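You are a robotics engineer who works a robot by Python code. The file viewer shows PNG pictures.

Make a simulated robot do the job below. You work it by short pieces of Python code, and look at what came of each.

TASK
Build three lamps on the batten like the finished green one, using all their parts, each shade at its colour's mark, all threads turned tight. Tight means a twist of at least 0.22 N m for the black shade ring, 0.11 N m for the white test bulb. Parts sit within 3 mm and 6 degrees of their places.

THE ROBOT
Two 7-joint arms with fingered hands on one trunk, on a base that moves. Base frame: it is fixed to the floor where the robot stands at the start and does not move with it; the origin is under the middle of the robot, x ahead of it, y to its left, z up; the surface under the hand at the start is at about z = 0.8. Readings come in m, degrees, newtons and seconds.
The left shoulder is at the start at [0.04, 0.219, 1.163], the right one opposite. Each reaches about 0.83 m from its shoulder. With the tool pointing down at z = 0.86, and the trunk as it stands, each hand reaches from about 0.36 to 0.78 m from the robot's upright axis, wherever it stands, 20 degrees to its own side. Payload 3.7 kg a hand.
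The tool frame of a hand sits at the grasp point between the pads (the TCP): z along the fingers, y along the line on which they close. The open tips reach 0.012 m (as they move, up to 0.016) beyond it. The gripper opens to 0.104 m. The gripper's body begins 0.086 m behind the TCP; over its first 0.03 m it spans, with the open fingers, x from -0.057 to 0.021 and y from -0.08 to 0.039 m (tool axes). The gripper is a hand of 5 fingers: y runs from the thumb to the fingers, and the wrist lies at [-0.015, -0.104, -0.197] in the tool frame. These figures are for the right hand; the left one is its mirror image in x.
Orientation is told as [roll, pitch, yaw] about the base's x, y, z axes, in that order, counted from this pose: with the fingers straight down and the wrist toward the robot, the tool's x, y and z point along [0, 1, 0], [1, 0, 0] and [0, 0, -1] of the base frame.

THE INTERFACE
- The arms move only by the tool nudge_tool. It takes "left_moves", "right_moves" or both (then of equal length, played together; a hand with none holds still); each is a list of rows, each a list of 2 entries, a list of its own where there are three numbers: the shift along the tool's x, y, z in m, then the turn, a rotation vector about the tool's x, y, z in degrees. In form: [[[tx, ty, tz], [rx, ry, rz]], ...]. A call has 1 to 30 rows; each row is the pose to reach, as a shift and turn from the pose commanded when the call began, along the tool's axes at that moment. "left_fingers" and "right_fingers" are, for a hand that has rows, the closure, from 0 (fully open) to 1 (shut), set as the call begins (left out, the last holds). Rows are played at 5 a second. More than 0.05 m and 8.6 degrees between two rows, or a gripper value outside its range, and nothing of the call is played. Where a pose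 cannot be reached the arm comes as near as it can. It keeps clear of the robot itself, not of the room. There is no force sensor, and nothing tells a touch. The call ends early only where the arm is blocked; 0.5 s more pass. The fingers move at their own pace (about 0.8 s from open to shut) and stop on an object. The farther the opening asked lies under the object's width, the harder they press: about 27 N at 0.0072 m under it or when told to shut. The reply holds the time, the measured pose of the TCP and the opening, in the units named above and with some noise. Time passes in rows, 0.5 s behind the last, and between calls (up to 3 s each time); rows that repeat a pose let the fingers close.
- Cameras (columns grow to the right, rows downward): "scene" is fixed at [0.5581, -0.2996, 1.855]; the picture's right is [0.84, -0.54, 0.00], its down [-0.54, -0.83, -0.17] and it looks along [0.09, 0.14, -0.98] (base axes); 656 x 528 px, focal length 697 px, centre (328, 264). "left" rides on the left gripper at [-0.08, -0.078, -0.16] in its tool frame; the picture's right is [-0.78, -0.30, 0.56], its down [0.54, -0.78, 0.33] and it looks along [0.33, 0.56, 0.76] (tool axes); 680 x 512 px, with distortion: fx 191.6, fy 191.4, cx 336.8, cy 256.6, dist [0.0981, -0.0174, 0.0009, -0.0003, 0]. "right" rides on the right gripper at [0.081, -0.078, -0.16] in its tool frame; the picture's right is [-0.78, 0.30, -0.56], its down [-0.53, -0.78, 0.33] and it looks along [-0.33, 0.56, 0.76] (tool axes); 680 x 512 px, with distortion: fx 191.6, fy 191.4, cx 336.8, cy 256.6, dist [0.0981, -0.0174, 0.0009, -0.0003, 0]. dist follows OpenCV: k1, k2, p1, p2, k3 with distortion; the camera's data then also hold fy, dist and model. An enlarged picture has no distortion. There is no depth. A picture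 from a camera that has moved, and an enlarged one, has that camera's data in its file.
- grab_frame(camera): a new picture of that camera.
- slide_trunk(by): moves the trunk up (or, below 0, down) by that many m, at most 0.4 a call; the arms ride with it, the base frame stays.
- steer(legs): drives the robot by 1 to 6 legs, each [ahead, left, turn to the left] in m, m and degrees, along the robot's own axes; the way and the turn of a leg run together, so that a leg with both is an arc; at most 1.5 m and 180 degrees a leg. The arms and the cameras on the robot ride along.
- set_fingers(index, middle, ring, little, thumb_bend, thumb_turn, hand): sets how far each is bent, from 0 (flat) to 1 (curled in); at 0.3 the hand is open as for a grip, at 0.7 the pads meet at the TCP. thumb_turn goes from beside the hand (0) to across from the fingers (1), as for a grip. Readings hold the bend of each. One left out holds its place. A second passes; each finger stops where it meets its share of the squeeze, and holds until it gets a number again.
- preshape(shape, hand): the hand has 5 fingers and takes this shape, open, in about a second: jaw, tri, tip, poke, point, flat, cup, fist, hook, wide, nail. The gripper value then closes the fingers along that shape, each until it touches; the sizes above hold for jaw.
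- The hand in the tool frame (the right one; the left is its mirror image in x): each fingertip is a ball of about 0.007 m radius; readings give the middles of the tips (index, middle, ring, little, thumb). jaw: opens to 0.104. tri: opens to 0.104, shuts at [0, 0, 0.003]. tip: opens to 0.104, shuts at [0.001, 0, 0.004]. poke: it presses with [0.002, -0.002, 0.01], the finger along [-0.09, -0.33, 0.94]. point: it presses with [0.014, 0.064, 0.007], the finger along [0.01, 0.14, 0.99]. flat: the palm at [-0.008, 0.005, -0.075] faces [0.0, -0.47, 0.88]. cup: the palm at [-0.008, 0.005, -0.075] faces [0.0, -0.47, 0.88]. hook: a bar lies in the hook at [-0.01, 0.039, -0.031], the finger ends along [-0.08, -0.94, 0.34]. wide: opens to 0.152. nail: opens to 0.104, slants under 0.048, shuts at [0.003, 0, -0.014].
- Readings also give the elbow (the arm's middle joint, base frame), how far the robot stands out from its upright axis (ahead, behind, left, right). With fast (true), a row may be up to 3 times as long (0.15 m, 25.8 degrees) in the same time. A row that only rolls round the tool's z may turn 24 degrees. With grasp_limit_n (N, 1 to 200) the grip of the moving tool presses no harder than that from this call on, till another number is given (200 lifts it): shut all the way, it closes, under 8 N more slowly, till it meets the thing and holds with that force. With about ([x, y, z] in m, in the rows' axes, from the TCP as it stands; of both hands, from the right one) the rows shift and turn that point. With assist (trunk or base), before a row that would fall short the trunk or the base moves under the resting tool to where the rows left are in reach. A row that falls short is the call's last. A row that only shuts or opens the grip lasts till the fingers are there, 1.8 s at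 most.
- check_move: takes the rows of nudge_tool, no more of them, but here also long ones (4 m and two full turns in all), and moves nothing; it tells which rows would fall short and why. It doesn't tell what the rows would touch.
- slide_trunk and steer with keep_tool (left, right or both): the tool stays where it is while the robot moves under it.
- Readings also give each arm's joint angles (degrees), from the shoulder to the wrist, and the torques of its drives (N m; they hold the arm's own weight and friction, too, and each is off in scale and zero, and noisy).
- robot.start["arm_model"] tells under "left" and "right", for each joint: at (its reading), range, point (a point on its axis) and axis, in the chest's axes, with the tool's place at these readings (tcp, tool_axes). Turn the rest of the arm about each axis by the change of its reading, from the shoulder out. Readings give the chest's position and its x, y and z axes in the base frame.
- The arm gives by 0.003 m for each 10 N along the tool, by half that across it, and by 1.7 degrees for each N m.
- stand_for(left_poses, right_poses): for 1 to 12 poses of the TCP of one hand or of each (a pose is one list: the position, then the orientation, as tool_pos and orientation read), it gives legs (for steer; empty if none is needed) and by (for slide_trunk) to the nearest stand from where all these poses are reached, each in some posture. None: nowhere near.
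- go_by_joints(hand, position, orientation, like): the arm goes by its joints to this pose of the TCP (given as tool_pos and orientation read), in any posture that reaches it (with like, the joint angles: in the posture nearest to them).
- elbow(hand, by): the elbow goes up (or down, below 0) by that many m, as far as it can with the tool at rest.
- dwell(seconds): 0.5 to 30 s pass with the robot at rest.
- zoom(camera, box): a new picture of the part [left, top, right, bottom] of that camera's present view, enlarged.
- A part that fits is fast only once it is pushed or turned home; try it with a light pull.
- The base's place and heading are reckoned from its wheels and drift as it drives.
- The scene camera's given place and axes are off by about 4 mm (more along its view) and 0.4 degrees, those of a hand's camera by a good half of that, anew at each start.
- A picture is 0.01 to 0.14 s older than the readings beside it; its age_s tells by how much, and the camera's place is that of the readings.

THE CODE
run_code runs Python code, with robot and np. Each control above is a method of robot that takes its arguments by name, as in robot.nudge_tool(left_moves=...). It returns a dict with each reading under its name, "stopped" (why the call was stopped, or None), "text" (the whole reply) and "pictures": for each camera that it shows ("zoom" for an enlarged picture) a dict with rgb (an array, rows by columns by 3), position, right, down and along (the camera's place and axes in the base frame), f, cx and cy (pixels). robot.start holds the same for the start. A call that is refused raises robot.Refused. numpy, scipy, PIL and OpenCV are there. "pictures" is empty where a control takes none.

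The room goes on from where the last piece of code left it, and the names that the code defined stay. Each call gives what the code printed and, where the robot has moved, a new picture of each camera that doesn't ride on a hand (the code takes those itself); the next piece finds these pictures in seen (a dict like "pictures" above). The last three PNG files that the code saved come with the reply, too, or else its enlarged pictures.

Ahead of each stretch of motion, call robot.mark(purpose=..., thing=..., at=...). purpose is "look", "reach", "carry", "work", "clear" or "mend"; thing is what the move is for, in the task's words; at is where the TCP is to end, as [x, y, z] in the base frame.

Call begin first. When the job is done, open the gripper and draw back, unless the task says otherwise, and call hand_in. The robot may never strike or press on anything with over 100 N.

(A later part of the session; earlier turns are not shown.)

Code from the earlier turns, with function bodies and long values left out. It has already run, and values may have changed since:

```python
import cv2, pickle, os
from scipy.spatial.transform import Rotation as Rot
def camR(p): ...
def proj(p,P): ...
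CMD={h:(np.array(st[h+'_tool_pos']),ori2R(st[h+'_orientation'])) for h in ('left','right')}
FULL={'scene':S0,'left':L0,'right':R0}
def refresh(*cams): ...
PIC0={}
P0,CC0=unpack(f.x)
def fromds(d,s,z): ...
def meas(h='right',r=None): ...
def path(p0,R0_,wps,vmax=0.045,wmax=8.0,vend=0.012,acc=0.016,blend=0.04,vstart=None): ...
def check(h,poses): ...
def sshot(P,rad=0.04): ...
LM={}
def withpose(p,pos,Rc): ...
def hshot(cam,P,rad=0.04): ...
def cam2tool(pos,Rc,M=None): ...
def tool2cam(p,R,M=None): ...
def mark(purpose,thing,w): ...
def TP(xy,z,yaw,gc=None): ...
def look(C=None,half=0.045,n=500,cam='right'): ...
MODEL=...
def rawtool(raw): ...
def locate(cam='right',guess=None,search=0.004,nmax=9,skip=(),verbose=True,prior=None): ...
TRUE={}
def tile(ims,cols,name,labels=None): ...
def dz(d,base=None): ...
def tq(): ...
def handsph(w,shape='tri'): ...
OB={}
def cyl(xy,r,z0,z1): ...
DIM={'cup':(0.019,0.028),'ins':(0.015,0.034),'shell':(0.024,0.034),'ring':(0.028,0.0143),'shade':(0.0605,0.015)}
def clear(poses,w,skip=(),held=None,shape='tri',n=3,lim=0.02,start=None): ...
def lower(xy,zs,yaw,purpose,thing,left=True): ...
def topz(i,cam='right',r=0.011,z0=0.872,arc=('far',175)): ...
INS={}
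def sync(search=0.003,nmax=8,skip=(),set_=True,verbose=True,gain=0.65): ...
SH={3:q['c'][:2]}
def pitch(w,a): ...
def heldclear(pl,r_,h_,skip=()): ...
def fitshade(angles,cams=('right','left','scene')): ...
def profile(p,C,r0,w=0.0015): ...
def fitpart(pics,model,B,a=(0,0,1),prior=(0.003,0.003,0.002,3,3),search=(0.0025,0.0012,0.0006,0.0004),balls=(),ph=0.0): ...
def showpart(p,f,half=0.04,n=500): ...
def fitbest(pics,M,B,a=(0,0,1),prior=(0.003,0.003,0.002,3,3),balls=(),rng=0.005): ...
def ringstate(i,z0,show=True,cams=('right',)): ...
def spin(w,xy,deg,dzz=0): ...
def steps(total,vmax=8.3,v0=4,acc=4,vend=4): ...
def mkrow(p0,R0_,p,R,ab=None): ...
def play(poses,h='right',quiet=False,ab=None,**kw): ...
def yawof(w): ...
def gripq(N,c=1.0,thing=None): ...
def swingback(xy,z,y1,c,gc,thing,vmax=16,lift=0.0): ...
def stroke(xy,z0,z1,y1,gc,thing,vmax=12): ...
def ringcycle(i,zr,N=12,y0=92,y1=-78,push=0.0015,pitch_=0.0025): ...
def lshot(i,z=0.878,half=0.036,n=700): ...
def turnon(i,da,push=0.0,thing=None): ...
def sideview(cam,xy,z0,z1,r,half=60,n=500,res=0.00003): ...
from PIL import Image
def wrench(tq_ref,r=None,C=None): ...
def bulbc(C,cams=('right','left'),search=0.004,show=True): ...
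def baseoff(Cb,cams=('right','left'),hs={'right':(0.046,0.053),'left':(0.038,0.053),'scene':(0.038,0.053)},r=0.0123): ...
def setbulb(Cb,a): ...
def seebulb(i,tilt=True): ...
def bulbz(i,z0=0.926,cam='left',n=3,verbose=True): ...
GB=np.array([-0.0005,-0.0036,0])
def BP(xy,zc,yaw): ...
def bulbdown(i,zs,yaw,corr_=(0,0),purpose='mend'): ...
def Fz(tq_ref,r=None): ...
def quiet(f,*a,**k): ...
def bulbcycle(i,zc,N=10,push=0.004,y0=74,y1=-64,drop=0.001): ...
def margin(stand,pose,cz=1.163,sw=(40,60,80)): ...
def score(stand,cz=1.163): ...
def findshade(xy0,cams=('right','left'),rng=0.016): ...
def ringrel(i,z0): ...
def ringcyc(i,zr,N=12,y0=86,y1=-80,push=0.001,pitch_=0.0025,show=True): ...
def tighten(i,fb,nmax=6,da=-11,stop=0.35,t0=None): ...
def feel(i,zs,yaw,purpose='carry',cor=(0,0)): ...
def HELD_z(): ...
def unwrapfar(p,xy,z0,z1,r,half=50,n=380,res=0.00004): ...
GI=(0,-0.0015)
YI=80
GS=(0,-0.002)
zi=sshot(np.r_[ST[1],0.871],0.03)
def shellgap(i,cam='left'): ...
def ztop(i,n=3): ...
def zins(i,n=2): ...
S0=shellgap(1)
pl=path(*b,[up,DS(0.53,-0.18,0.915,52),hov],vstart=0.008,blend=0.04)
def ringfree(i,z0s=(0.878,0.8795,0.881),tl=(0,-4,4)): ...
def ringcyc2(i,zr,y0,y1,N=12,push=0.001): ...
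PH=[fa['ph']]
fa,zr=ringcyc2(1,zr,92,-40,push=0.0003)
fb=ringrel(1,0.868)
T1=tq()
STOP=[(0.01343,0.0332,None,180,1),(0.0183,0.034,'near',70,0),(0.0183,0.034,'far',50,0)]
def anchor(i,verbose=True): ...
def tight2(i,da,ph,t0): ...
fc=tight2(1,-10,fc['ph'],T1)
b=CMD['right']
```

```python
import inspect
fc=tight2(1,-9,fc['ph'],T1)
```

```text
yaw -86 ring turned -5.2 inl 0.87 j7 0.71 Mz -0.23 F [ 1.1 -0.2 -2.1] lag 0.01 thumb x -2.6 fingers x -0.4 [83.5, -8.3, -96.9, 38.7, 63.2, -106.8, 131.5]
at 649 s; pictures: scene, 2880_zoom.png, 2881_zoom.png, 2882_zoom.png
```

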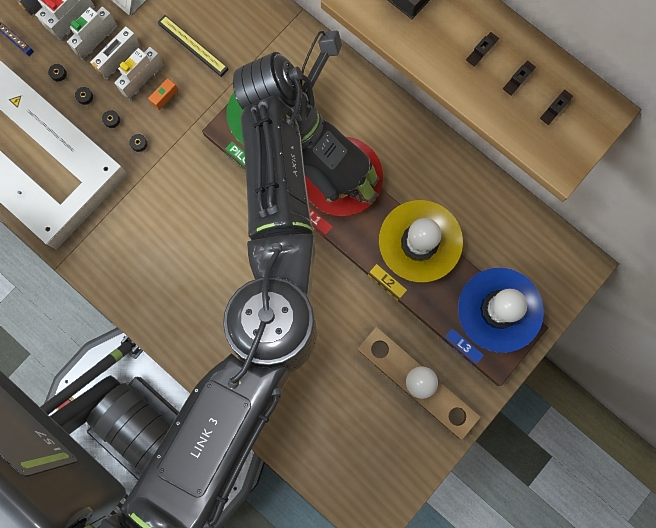

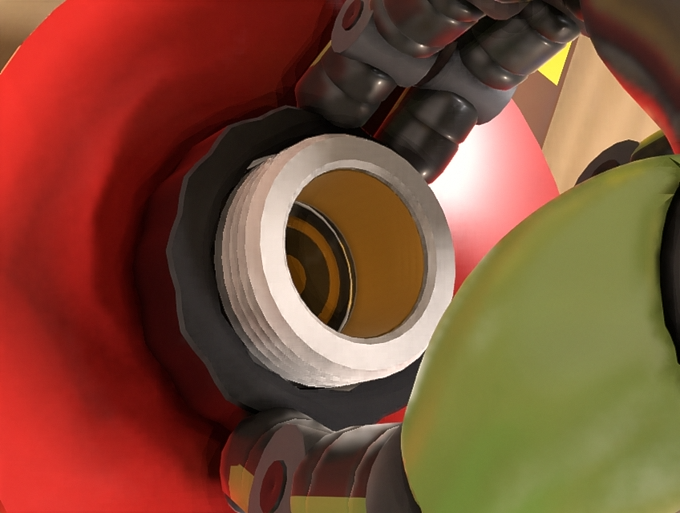

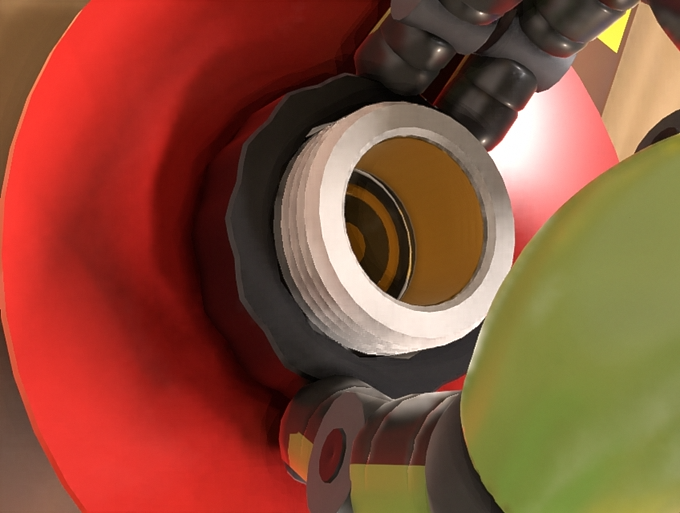

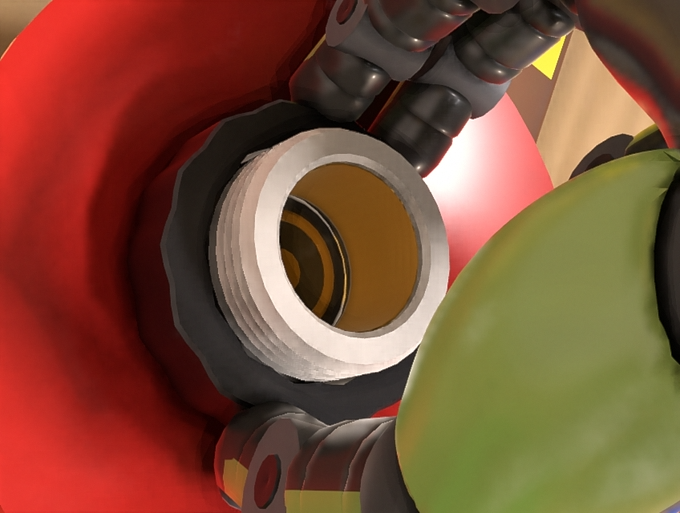

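```python
import os,glob
print(DIM); 
for k,v in MODEL.items(): print(k, v if len(str(v))<900 else str(v)[:900])
print({k:(v if len(str(v))<300 else '...') for k,v in OB.items()})
fs=sorted(glob.glob('*.png'),key=os.path.getmtime); print(len(fs),fs[:40]); print(os.getcwd())
print([f for f in fs if not f[0].isdigit()])
z=robot.zoom(camera='scene',box=[440,10,600,140])
```

```text
{'cup': (0.019, 0.028), 'ins': (0.015, 0.034), 'shell': (0.025, 0.034), 'ring': (0.0275, 0.0143), 'shade': (0.0605, 0.015)}
rose [(0.00545, 0.012, None, 180, 1), (0.028, 0.008, 'near', 85, 0), (0.028, 0.008, 'far', 80, 0), (0.028, 0.0002, 'near', 65, 0)]
cup [(0.019, 0.028, 'far', 95, 0), (0.0157, 0.027, None, 180, 0), (0.019, 0.028, 'near', 70, 0), (0.0189, 0.005, 'near', 70, 0)]
ins [(0.011, 0.0342, None, 180, 0), (0.004, 0.0342, None, 180, 0), (0.009, 0.0342, None, 180, 0), (0.015, 0.003, 'near', 70, 0)]
shell [(0.01343, 0.0332, None, 180, 1), (0.025, 0.006, 'near', 100, 0), (0.0183, 0.034, 'far', 60, 0), (0.0183, 0.034, 'near', 70, 0)]
shade [(0.0602, 0.0147, 'far', 60, 0), (0.0602, 0.0125, 'near', 85, 0), (0.0202, 0.002, 'near', 90, 0), (0.0202, 0.0, 'far', 70, 0)]
insT [(0.011, 0.0342, None, 180, 0), (0.004, 0.0342, None, 180, 0), (0.009, 0.0342, None, 180, 0)]
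ring [(0.01995, 0.0143, None, 180, 0, 0.0003), (0.02655, 0.0143, 'far', 85, 0, 0.00043), (0.0269, 0.0005, 'near', 60, 0, 0.00045), (0.0264, 0.0143, 'near', 75, 0, 0.00043)]
{'bulb2': [('s', array([ 0.669 , -0.368 ,  0.8583]), 0.0226), ('c', array([ 0.669, -0.368]), 0.014, 0.8, 0.85)], 'pilot': [('s', array([0.6959, 0.0834, 0.9247]), 0.0226), ('c', array([0.6957, 0.0833]), 0.0605, 0.876, 0.881), ('c', array([0.6957, 0.0833]), 0.04, 0.868, 0.877), ('c', array([0.6957, 0.0833]), 0.028, 0.82, 0.882), ('c', array([0.6957, 0.0833]), 0.02, 0.82, 0.91)], 'batten': [('b', array([ 0.617, -0.632,  0.8  ]), array([ 0.734, -0.034,  0.82 ]))], 'rack': [('b', array([ 0.521, -0.635,  0.8  ]), array([ 0.563, -0.44 ,  0.817]))], 'wall': [('b', array([ 0.8855, -3.    ,  0.    ]), array([2, 3, 3]))], 'shelf': [('b', array([ 0.757, -0.503,  1.144]), array([ 0.9  , -0.164,  1.2  ])), ('b', array([ 0.86 , -0.475,  1.087]), array([ 0.9  , -0.455,  1.15 ])), ('b', array([ 0.86 , -0.213,  1.087]), array([ 0.9  , -0.195,  1.15 ]))], 'table': [('b', array([ 0.305, -0.66 ,  0.7  ]), array([0.9, 1. , 0.8]))], 'L1': '...', 'L2': '...', 'L3': '...', 'bulbL2': [('s', array([ 0.7772, -0.2009,  0.9242]), 0.027)], 'bulbL3': [('s', array([ 0.8179, -0.3431,  0.9242]), 0.027)]}
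4 ['left.png', 'right.png', 'b.png', 'a.png']
/workdir/runs/start0
['left.png', 'right.png', 'b.png', 'a.png']
at 649 s; pictures: 2884_zoom.png
```

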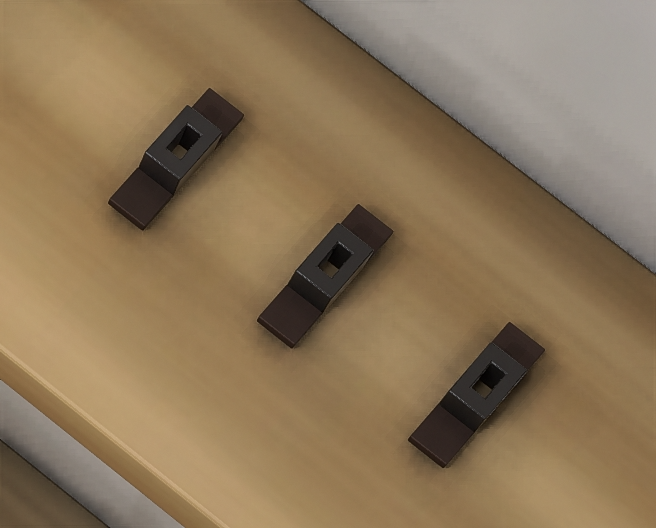

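```python
print(type(PIC0), list(PIC0.keys()) if isinstance(PIC0,dict) else len(PIC0))
print(INS if len(str(INS))<1500 else str(INS)[:1500]); print(GI,YI,GS); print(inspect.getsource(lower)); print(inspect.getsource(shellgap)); print(zins,ztop)
Image.fromarray(zi['rgb']).save('a.png'); Image.fromarray(S0['rgb'] if 'rgb' in S0 else S0['scene']['rgb']).resize((1312,1056)).save('b.png')
```

```text
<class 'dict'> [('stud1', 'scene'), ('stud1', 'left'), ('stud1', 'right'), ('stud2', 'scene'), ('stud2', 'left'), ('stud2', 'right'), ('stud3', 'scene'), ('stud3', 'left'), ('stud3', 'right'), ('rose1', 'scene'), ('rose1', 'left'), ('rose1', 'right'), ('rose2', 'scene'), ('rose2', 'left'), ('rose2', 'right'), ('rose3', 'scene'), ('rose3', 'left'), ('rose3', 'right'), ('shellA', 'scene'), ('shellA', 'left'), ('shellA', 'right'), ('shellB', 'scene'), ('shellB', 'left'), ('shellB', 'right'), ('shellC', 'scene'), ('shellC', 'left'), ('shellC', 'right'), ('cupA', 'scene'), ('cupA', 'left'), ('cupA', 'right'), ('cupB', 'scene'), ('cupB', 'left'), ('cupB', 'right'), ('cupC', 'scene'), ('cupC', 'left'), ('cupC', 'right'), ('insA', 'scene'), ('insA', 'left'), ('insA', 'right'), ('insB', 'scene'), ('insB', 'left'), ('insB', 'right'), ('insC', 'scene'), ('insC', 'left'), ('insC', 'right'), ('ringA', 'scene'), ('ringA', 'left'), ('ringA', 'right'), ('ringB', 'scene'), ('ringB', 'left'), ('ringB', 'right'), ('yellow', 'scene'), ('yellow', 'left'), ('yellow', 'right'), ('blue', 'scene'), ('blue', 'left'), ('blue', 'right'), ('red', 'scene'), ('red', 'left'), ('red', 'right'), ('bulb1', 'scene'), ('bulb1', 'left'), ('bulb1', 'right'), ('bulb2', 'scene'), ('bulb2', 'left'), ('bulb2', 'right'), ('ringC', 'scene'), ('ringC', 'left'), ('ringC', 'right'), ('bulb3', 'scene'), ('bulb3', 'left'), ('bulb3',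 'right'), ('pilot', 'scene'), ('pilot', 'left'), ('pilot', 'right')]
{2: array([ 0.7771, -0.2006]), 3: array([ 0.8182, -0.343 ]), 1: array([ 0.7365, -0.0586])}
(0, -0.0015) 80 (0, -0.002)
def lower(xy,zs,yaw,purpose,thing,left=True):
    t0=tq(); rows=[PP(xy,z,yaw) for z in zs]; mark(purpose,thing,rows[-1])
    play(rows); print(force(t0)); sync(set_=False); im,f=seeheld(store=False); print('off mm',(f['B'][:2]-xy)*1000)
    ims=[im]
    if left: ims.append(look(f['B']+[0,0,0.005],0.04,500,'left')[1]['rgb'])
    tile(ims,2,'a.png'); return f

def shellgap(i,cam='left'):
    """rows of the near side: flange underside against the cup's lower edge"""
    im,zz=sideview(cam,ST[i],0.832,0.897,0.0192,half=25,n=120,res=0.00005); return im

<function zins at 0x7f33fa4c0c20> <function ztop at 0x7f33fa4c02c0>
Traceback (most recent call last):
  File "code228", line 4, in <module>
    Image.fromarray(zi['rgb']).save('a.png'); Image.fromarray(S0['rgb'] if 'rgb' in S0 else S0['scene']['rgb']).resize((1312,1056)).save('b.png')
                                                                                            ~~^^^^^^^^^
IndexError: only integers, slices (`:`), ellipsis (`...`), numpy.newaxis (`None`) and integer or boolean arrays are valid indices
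at 649 s; pictures: a.png
```

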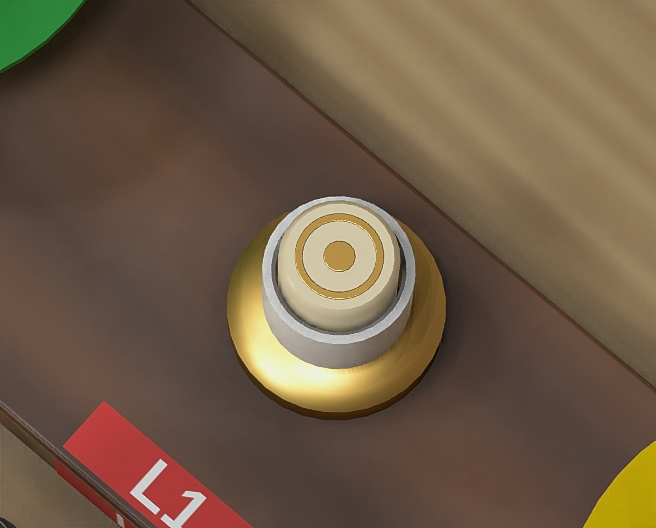

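```python
def asrgb(v):
    if isinstance(v,dict): return v['rgb']
    if isinstance(v,(tuple,list)):
        for u in v:
            r=asrgb(u)
            if r is not None: return r
    if isinstance(v,np.ndarray) and v.ndim==3: return v
ims=[asrgb(PIC0[k]) for k in [('insA','scene'),('insA','left'),('insA','right'),('cupA','scene'),('shellA','scene'),('bulb1','left')]]
print([i.shape for i in ims])
ims=[np.array(Image.fromarray(i).resize((560,440))) for i in ims]; tile(ims,3,'a.png')
Image.fromarray(robot.start['pictures']['scene']['rgb']).resize((1312,1056),Image.LANCZOS).save('b.png')
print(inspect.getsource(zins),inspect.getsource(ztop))
```

```text
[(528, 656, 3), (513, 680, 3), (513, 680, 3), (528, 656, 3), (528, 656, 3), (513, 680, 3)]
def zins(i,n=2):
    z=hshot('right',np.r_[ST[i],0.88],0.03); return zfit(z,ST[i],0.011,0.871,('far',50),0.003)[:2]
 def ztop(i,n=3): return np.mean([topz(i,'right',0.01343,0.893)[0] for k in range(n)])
at 649 s; pictures: a.png, b.png
```

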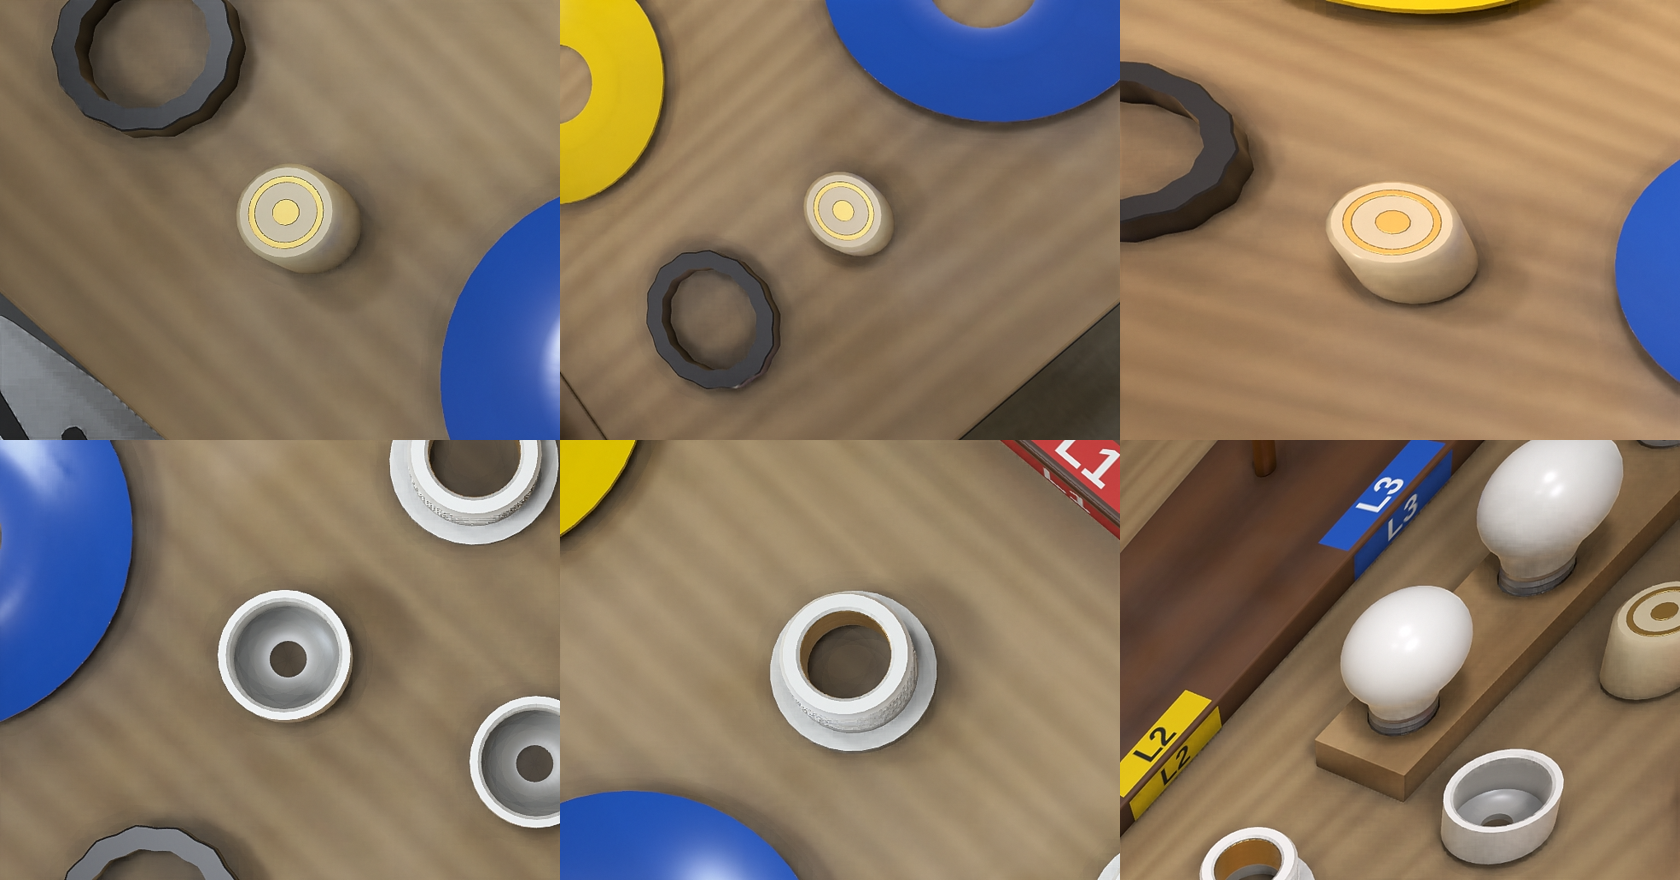

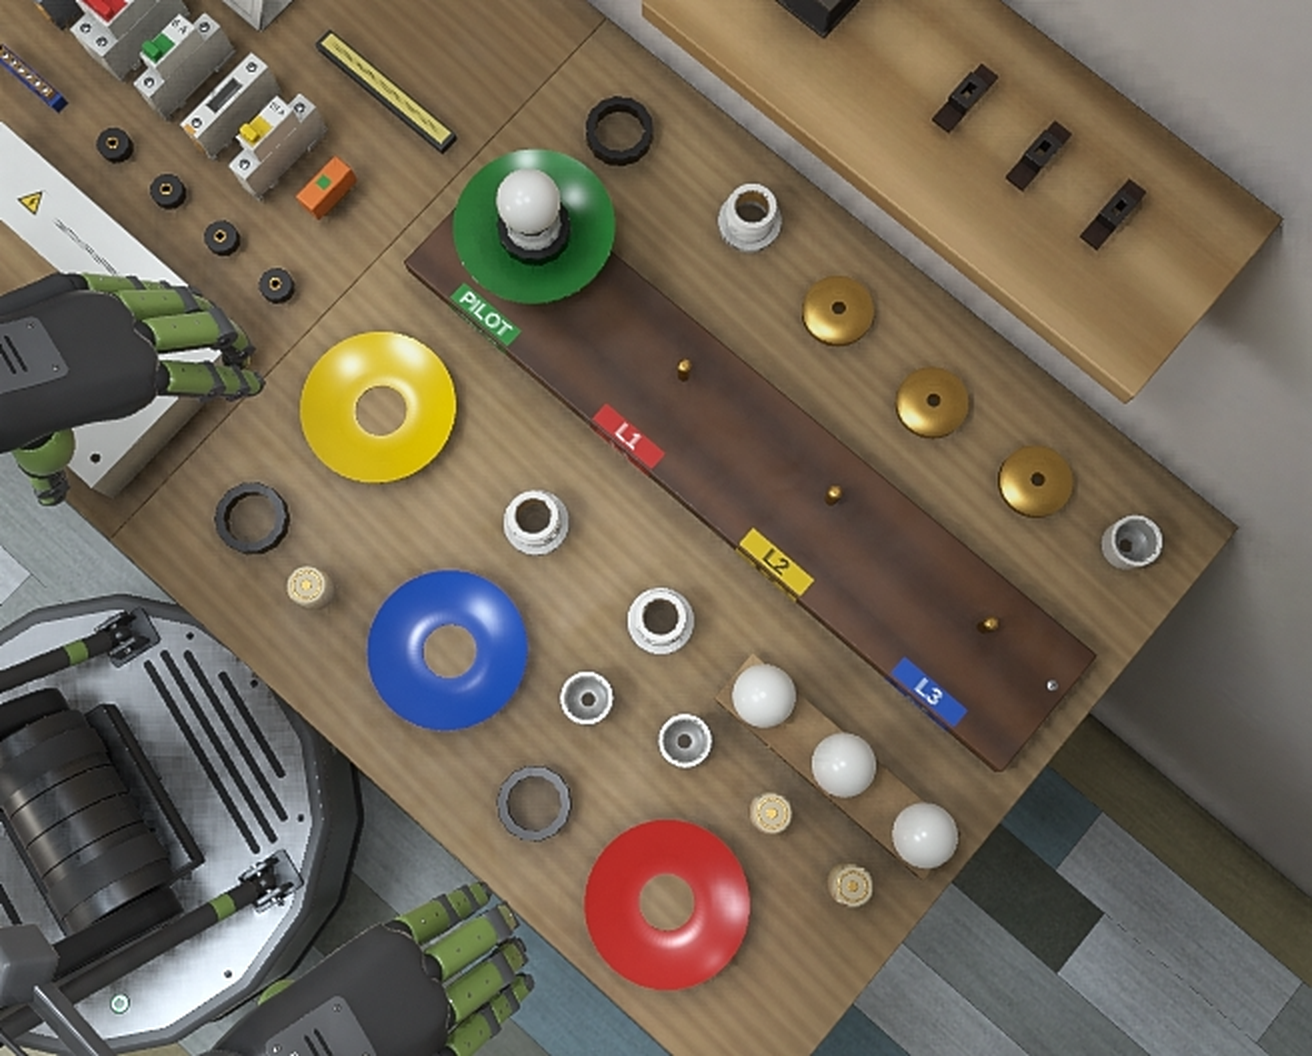

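```python
print(OB['L1']); print(OB['L2']); print(P0['bulb2'] if 'bulb2' in P0 else list(P0)); print(CMD['right'][0],yawof(CMD['right']))
```

```text
[('c', array([ 0.7363, -0.0588]), 0.028, 0.82, 0.83), ('c', array([ 0.7363, -0.0588]), 0.005, 0.82, 0.849), ('c', array([ 0.7363, -0.0588]), 0.019, 0.83, 0.86), ('c', array([ 0.7363, -0.0588]), 0.015, 0.83, 0.871), ('c', array([ 0.7363, -0.0588]), 0.025, 0.86, 0.866), ('c', array([ 0.7363, -0.0588]), 0.0195, 0.86, 0.894), ('c', array([ 0.7363, -0.0588]), 0.0605, 0.876, 0.881), ('c', array([ 0.7363, -0.0588]), 0.046, 0.868, 0.875)]
[('c', array([ 0.777, -0.201]), 0.028, 0.82, 0.83), ('c', array([ 0.777, -0.201]), 0.005, 0.82, 0.849), ('c', array([ 0.777, -0.201]), 0.019, 0.83, 0.86), ('c', array([ 0.777, -0.201]), 0.015, 0.83, 0.871), ('c', array([ 0.777, -0.201]), 0.025, 0.86, 0.866), ('c', array([ 0.777, -0.201]), 0.0195, 0.86, 0.894), ('c', array([ 0.777, -0.201]), 0.0605, 0.876, 0.881), ('c', array([ 0.777, -0.201]), 0.046, 0.868, 0.875), ('c', array([ 0.777, -0.201]), 0.0275, 0.868, 0.8825)]
[ 0.669  -0.368   0.8583]
[ 0.7367 -0.0616  0.8836] -86.00000000000003
at 649 s; pictures: none, as the robot has not moved
```

```python
anchor(1); print('insert',zins(1),'top',ztop(1))
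OB['L1'].append(cyl(SH[1],0.0275,0.868,0.8825))
B2=P0['bulb2']; b=CMD['right']
up1=[dz(0.0005,b),dz(0.002,b),dz(0.012,b),dz(0.034,b)]
wps=[dz(0.060,b),TP(fromds(0.60,-0.36)[:2],0.985,-30,gc=GB),TP(B2[:2],0.935,20,gc=GB),TP(B2[:2],0.889,22,gc=GB)]
pl=path(*up1[-1],wps,vstart=0.03); print(len(pl),check('right',(up1+pl)[:30]))
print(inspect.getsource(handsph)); 
for w in (0.056,): print(clear(up1[1:]+pl,w,lim=0.03))
```

```text
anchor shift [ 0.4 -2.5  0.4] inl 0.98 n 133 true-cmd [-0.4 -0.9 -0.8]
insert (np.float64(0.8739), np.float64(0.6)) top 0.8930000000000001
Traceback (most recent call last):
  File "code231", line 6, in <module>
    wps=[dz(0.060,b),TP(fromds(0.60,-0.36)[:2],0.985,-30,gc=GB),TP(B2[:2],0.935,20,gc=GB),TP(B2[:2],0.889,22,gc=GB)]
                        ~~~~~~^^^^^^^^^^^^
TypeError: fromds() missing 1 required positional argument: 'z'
at 649 s; pictures: 2888_zoom.png, 2889_zoom.png, 2890_zoom.png
```

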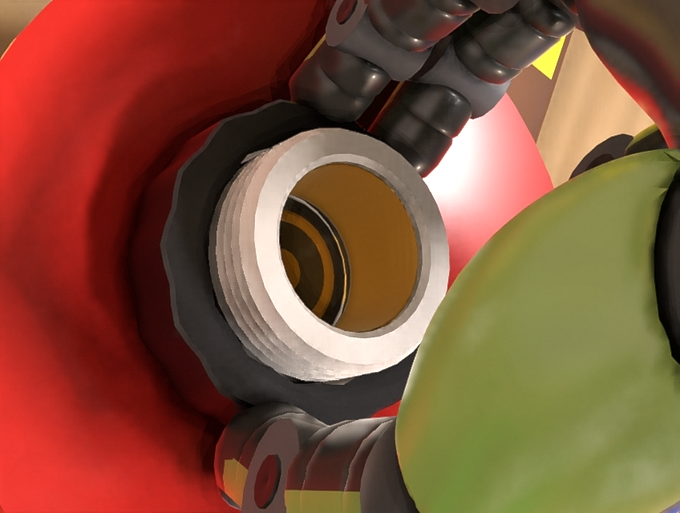

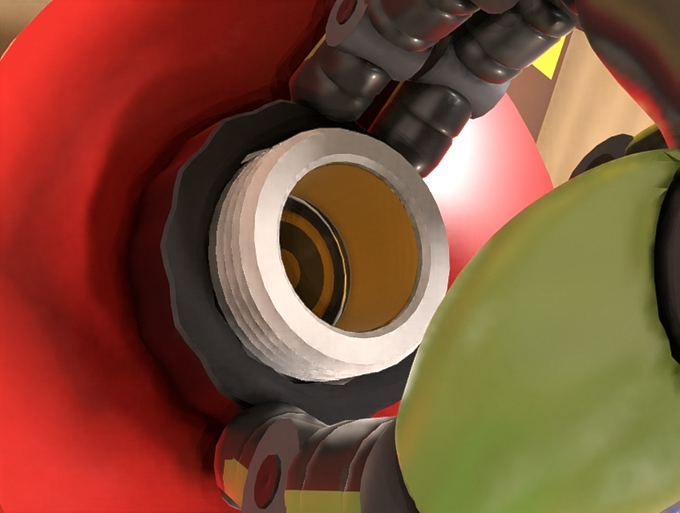

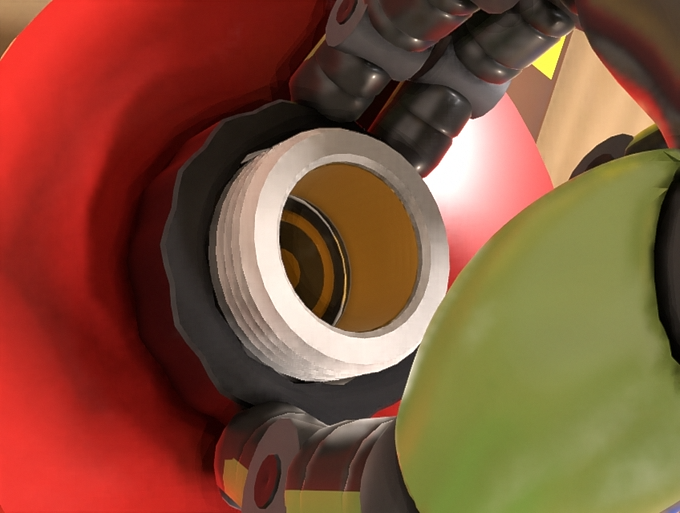

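```python
anchor(1)
z=hshot('right',np.r_[SH[1],0.88],0.02); I=z['rgb'].astype(np.float32); I=(255*np.clip(I/255,0,1)**0.55).astype(np.uint8); J=I.copy()
t=np.linspace(0,2*np.pi,90)
for r_,zz,col in [(0.011,0.871,(0,255,255)),(0.009,0.871,(0,255,255)),(0.004,0.871,(0,255,255)),(0.01343,0.8932,(255,0,0)),(0.01343,0.873,(0,255,0))]:
    uv=proj(z,np.c_[SH[1][0]+r_*np.cos(t),SH[1][1]+r_*np.sin(t),np.full(90,zz)])
    for u in uv: cv2.circle(J,(int(round(u[0])),int(round(u[1]))),1,col,-1)
tile([I,J],2,'a.png'); print(z['position'])
```

```text
anchor shift [ 0.4 -2.4  0.5] inl 0.98 n 133 true-cmd [-0.4 -0.8 -0.8]
[0.7838 0.0392 1.0444]
at 649 s; pictures: a.png
```

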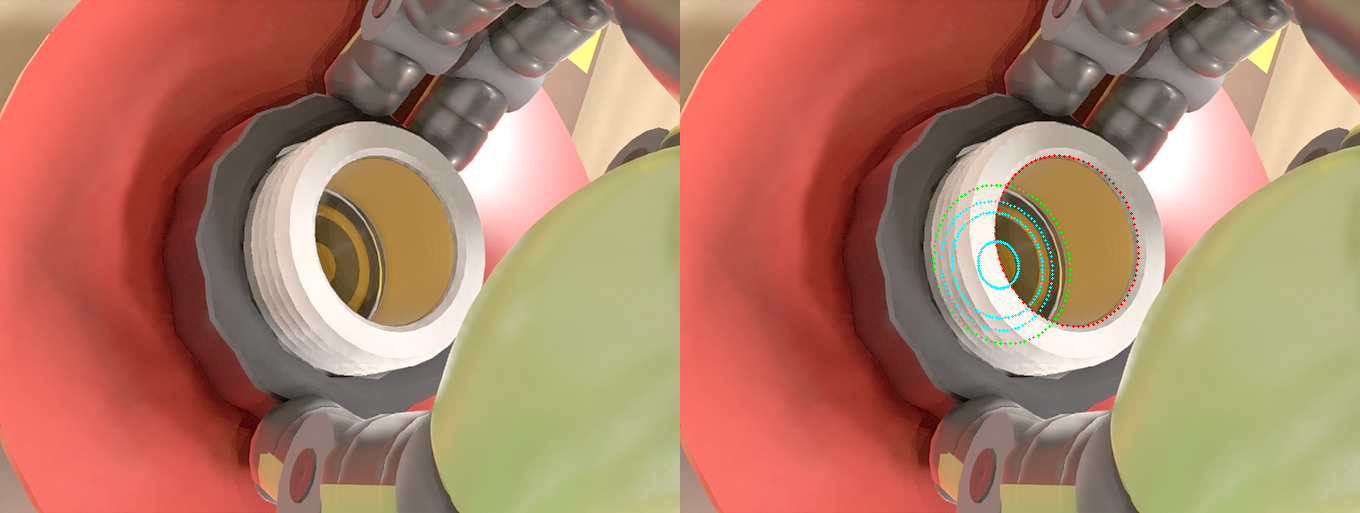

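```python
B2=P0['bulb2']; b=CMD['right']
up1=[dz(0.0005,b),dz(0.002,b),dz(0.012,b),dz(0.034,b)]
wps=[dz(0.065,b),TP(fromds(0.60,-0.36,0)[:2],0.985,-30,gc=GB),TP(B2[:2],0.935,20,gc=GB),TP(B2[:2],0.889,22,gc=GB)]
pl=path(*up1[-1],wps,vstart=0.03); print(len(pl),check('right',(up1+pl)[:30]))
for w in (0.056,): print(clear(up1[1:]+pl,w,lim=0.03))
```

```text
17 every row is in reach
{'L1': -7, 'shelf': -4, 'bulb2': 11}
at 649 s; pictures: scene
```

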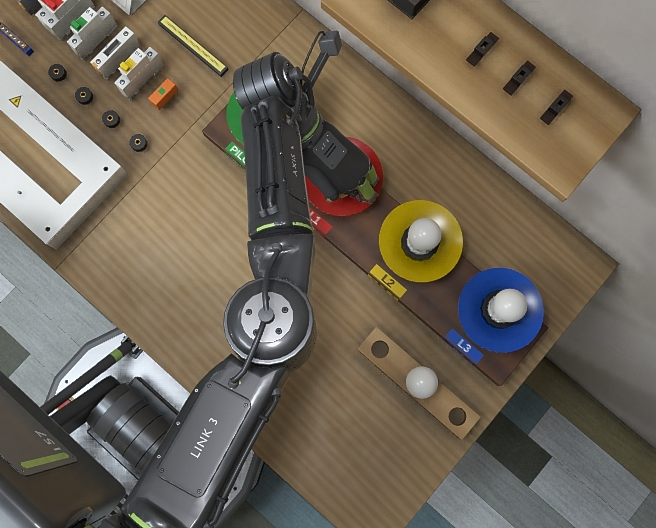

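```python
b=CMD['right']
up1=[dz(0.0005,b),dz(0.002,b),dz(0.012,b),dz(0.030,b)]
wps=[TP(fromds(0.665,-0.262,0)[:2],0.932,-70,gc=GB),TP(fromds(0.575,-0.33,0)[:2],0.955,-35,gc=GB),TP(B2[:2],0.935,20,gc=GB),TP(B2[:2],0.889,22,gc=GB)]
pl=path(*up1[-1],wps,vstart=0.025); print(len(pl),check('right',(up1+pl)[:30]))
print(clear(up1[1:],0.066,lim=0.03),clear(pl,0.066,lim=0.03,start=up1[-1]))
```

```text
16 every row is in reach
{'L1': -7, 'L2': 28} {'bulb2': 15, 'L1': 16, 'shelf': 25}
at 649 s; pictures: scene
```

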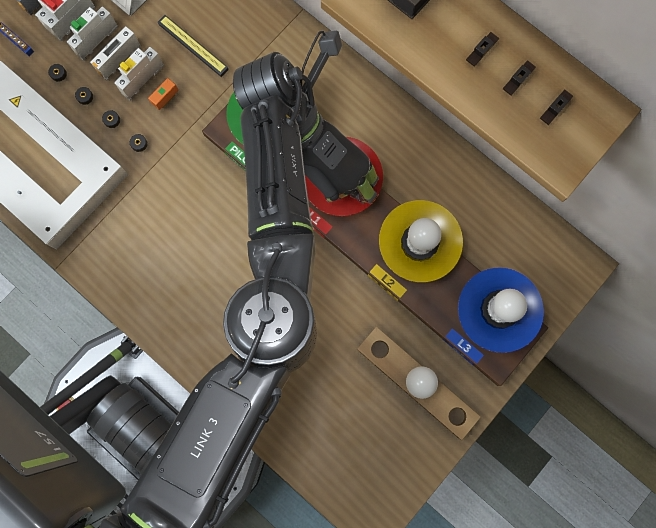

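```python
mark('clear','black shade ring on L1',up1[-1]); play(up1,fingers=0.37,quiet=True)
mark('reach','white test bulb',TP(B2[:2],0.8606,22,gc=GB)); r=play(pl)
sync(); Cb=bulbc(B2); p,R=TRUE['p']; print('in tool',R.T@(Cb-p))
tile([look(Cb,0.06,600)[1]['rgb'],look(np.r_[SH[1],0.88],0.05,600,'left')[1]['rgb']],2,'a.png')
```

```text
t=654.8 right pos [ 0.67   -0.3665  0.8887] ori [-0.1 -0.2 38. ] err mm [-1.5 -1.1 -0.3] deg [ 0.04 -0.22  0.01] open 0.0649 q [97.7, 82.6, -113.2, 117.1, 70.9, -40.0, 20.3] chest z 1.1594 
locate right bulb2:0.2 lab2:0.1 lab1:0.1 shift [-0.9 -0.2  0.9] [-0.04  0.01  0.05] sd 0.48
true [ 0.6724 -0.3671  0.8886] [-0.12 -0.25 38.17] minus cmd mm [ 0.91 -1.73 -0.37] deg [ 0.06 -0.27  0.18]
right rms 0.00005 n 48; left rms 0.00005 n 46; centre [ 0.67   -0.3679  0.8574] gap mm [np.float64(0.57), np.float64(0.57)]
in tool [ 0.001  -0.0025  0.0312]
at 655 s; pictures: scene, a.png
```

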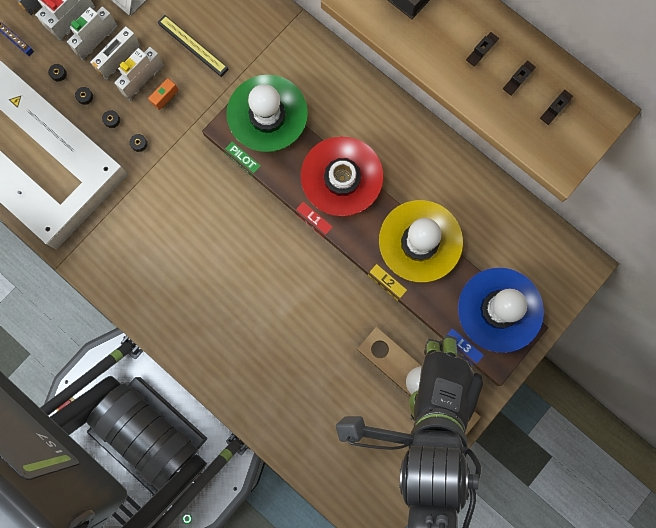

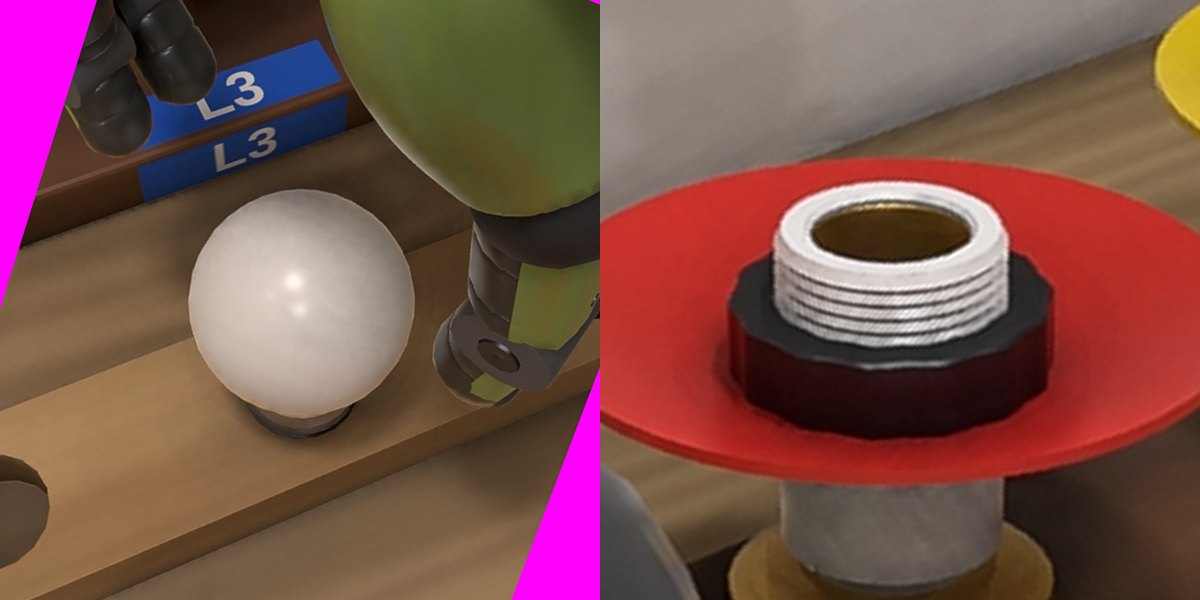

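```python
quiet(locate,'left',search=0.004)
ims=[look(np.r_[SH[i],0.885],0.07,600,'left')[1]['rgb'] for i in (0,1,2)]+[look(np.r_[SH[i],0.885],0.07,600,'right')[1]['rgb'] for i in (1,2,3)]
tile(ims,3,'a.png'); print(FULL['left']['position'],FULL['right']['position'])
for i in (0,2,3): bulbz(i,0.9245,n=2)
```

```text
[0.1588 0.2215 1.1884] [ 0.561  -0.3523  1.05  ]
L0 bulb z 0.92382 +-0.00001 lateral 1.44 mm rms 0.07
L2 bulb z 0.92376 +-0.00000 lateral 1.30 mm rms 0.04
L3 bulb z 0.92432 +-0.00000 lateral 0.41 mm rms 0.06
at 655 s; pictures: a.png
```

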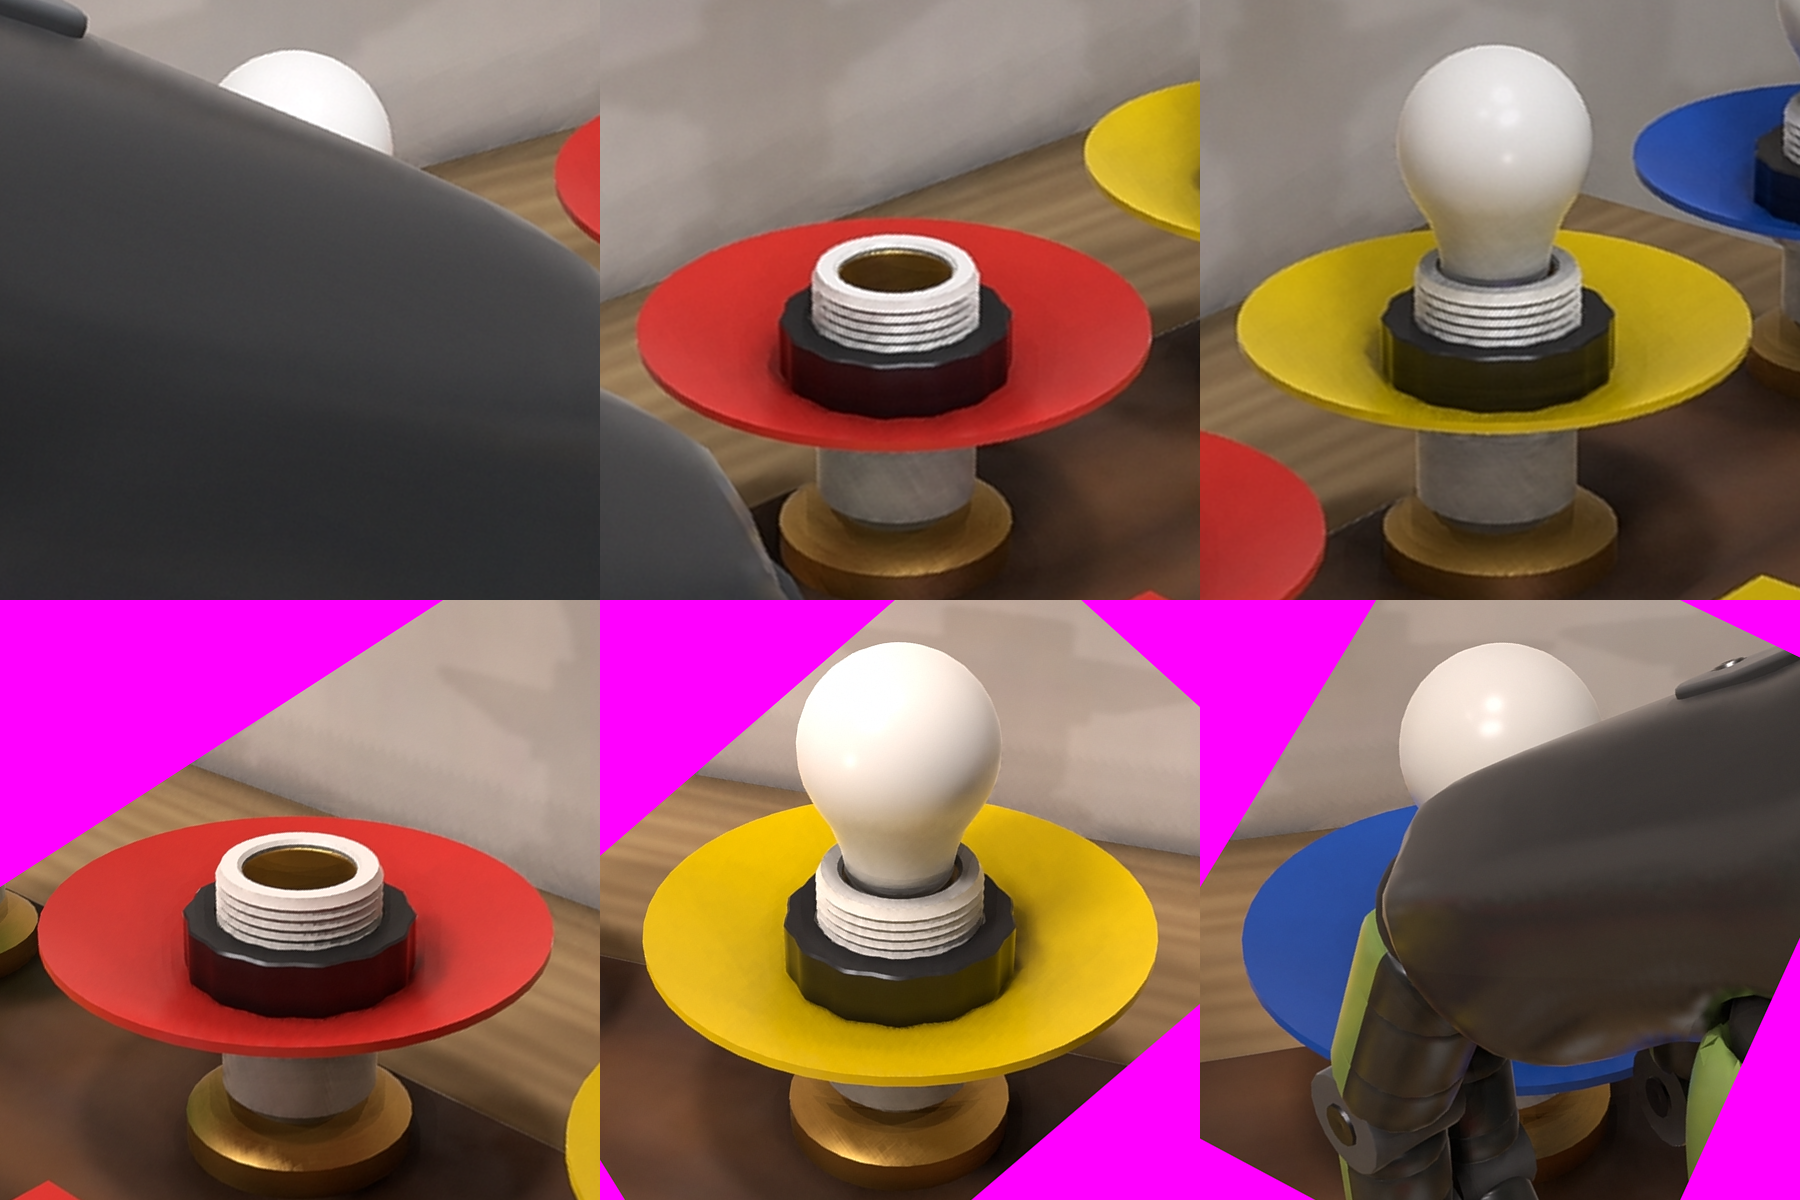

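```python
ims=[look(np.r_[SH[i],0.885],0.07,800,'right')[1]['rgb'] for i in (0,2)]
tile(ims,2,'a.png')
for i in (0,2): bulbz(i,0.9245,cam='right',n=2)
print([round(topz(i,'right',0.01343,0.893)[0],4) for i in (1,)])
```

```text
Traceback (most recent call last):
  File "code237", line 4, in <module>
    for i in (0,2): bulbz(i,0.9245,cam='right',n=2)
                    ~~~~~^^^^^^^^^^^^^^^^^^^^^^^^^^
  File "code137", line 4, in bulbz
    C=np.r_[SH[i],z0]; z=hshot(cam,C,0.05); f=fits(z,C,0.0224,search=0.004,dr=0); o,d=ray(f['pic'],*f['uvc'])
                                              ~~~~^^^^^^^^^^^^^^^^^^^^^^^^^^^^^^
  File "code20", line 6, in fits
    return dict(pic=v,uvc=proj(fk_,f['c'])[0],r=f['r'],rms=f['rms'],uv=f['uv'],D=D)
                                   ~^^^^^
TypeError: 'NoneType' object is not subscriptable
at 655 s; pictures: a.png
```

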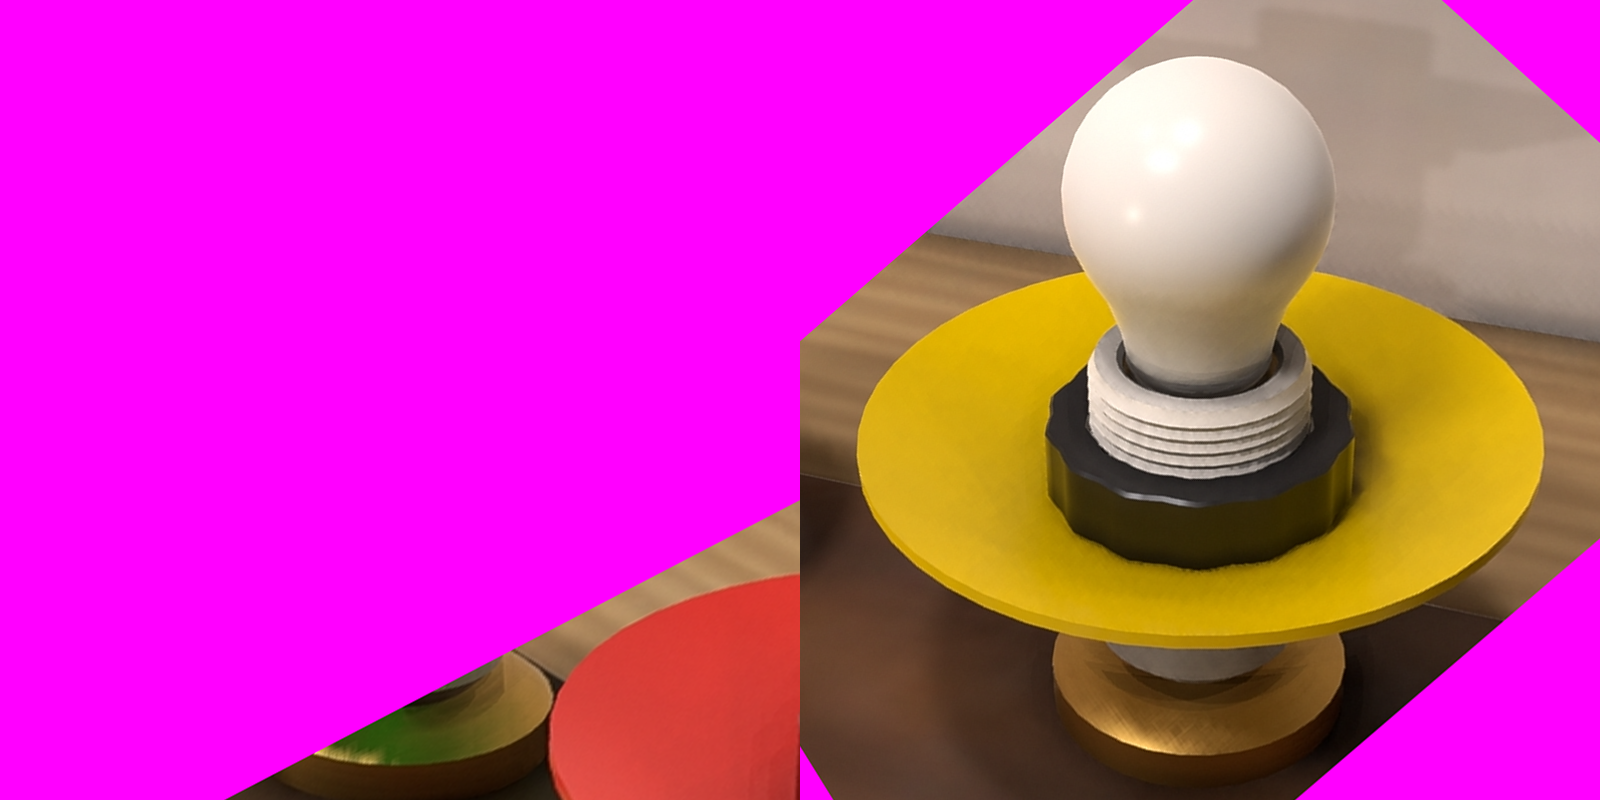

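```python
def aimleft(i):
    C=np.r_[SH[i],0.860]; z=hshot('left',np.r_[SH[i],0.89],0.035); f=fitbest([z],STOP,C,prior=(0.004,0.004,0.004,0.03,0.03),rng=0.004)
    o=FULL['left']['position']; top=np.array([0,0,0.0335]); a=f['B']+top-o; b=C+top-o; a/=np.linalg.norm(a); b/=np.linalg.norm(b); rv=np.cross(a,b)
    print('left: shell off mm',np.round((f['B']-C)*1000,2),'turn deg',np.round(np.degrees(rv),3),'inl %.2f n %d'%(f['inl'],f['n'])); return rv,f,z
print(STOP)
rv,f,z=aimleft(1)
z=hshot('right',np.r_[SH[1],0.89],0.035); f=fitbest([z],STOP,np.r_[SH[1],0.860],prior=(0.004,0.004,0.004,0.03,0.03),rng=0.004); print(f['B']-np.r_[SH[1],0.86],f['inl'])
z=sshot(np.r_[SH[1],0.89],0.035); f=fitbest([z],STOP,np.r_[SH[1],0.860],prior=(0.004,0.004,0.0002,0.03,0.03),rng=0.004); print(f['B']-np.r_[SH[1],0.86],f['inl'])
```

```text
[(0.01343, 0.0332, None, 180, 1), (0.0183, 0.034, 'near', 70, 0), (0.0183, 0.034, 'far', 50, 0)]
left: shell off mm [ 1.74  0.34 -1.18] turn deg [-0.049 -0.019 -0.078] inl 1.00 n 133
[ 0.0008  0.0016 -0.0005] 0.9097744360902256
[ 0.0001  0.0002 -0.    ] 0.9770992366412213
at 655 s; pictures: 2932_zoom.png, 2933_zoom.png, 2934_zoom.png
```

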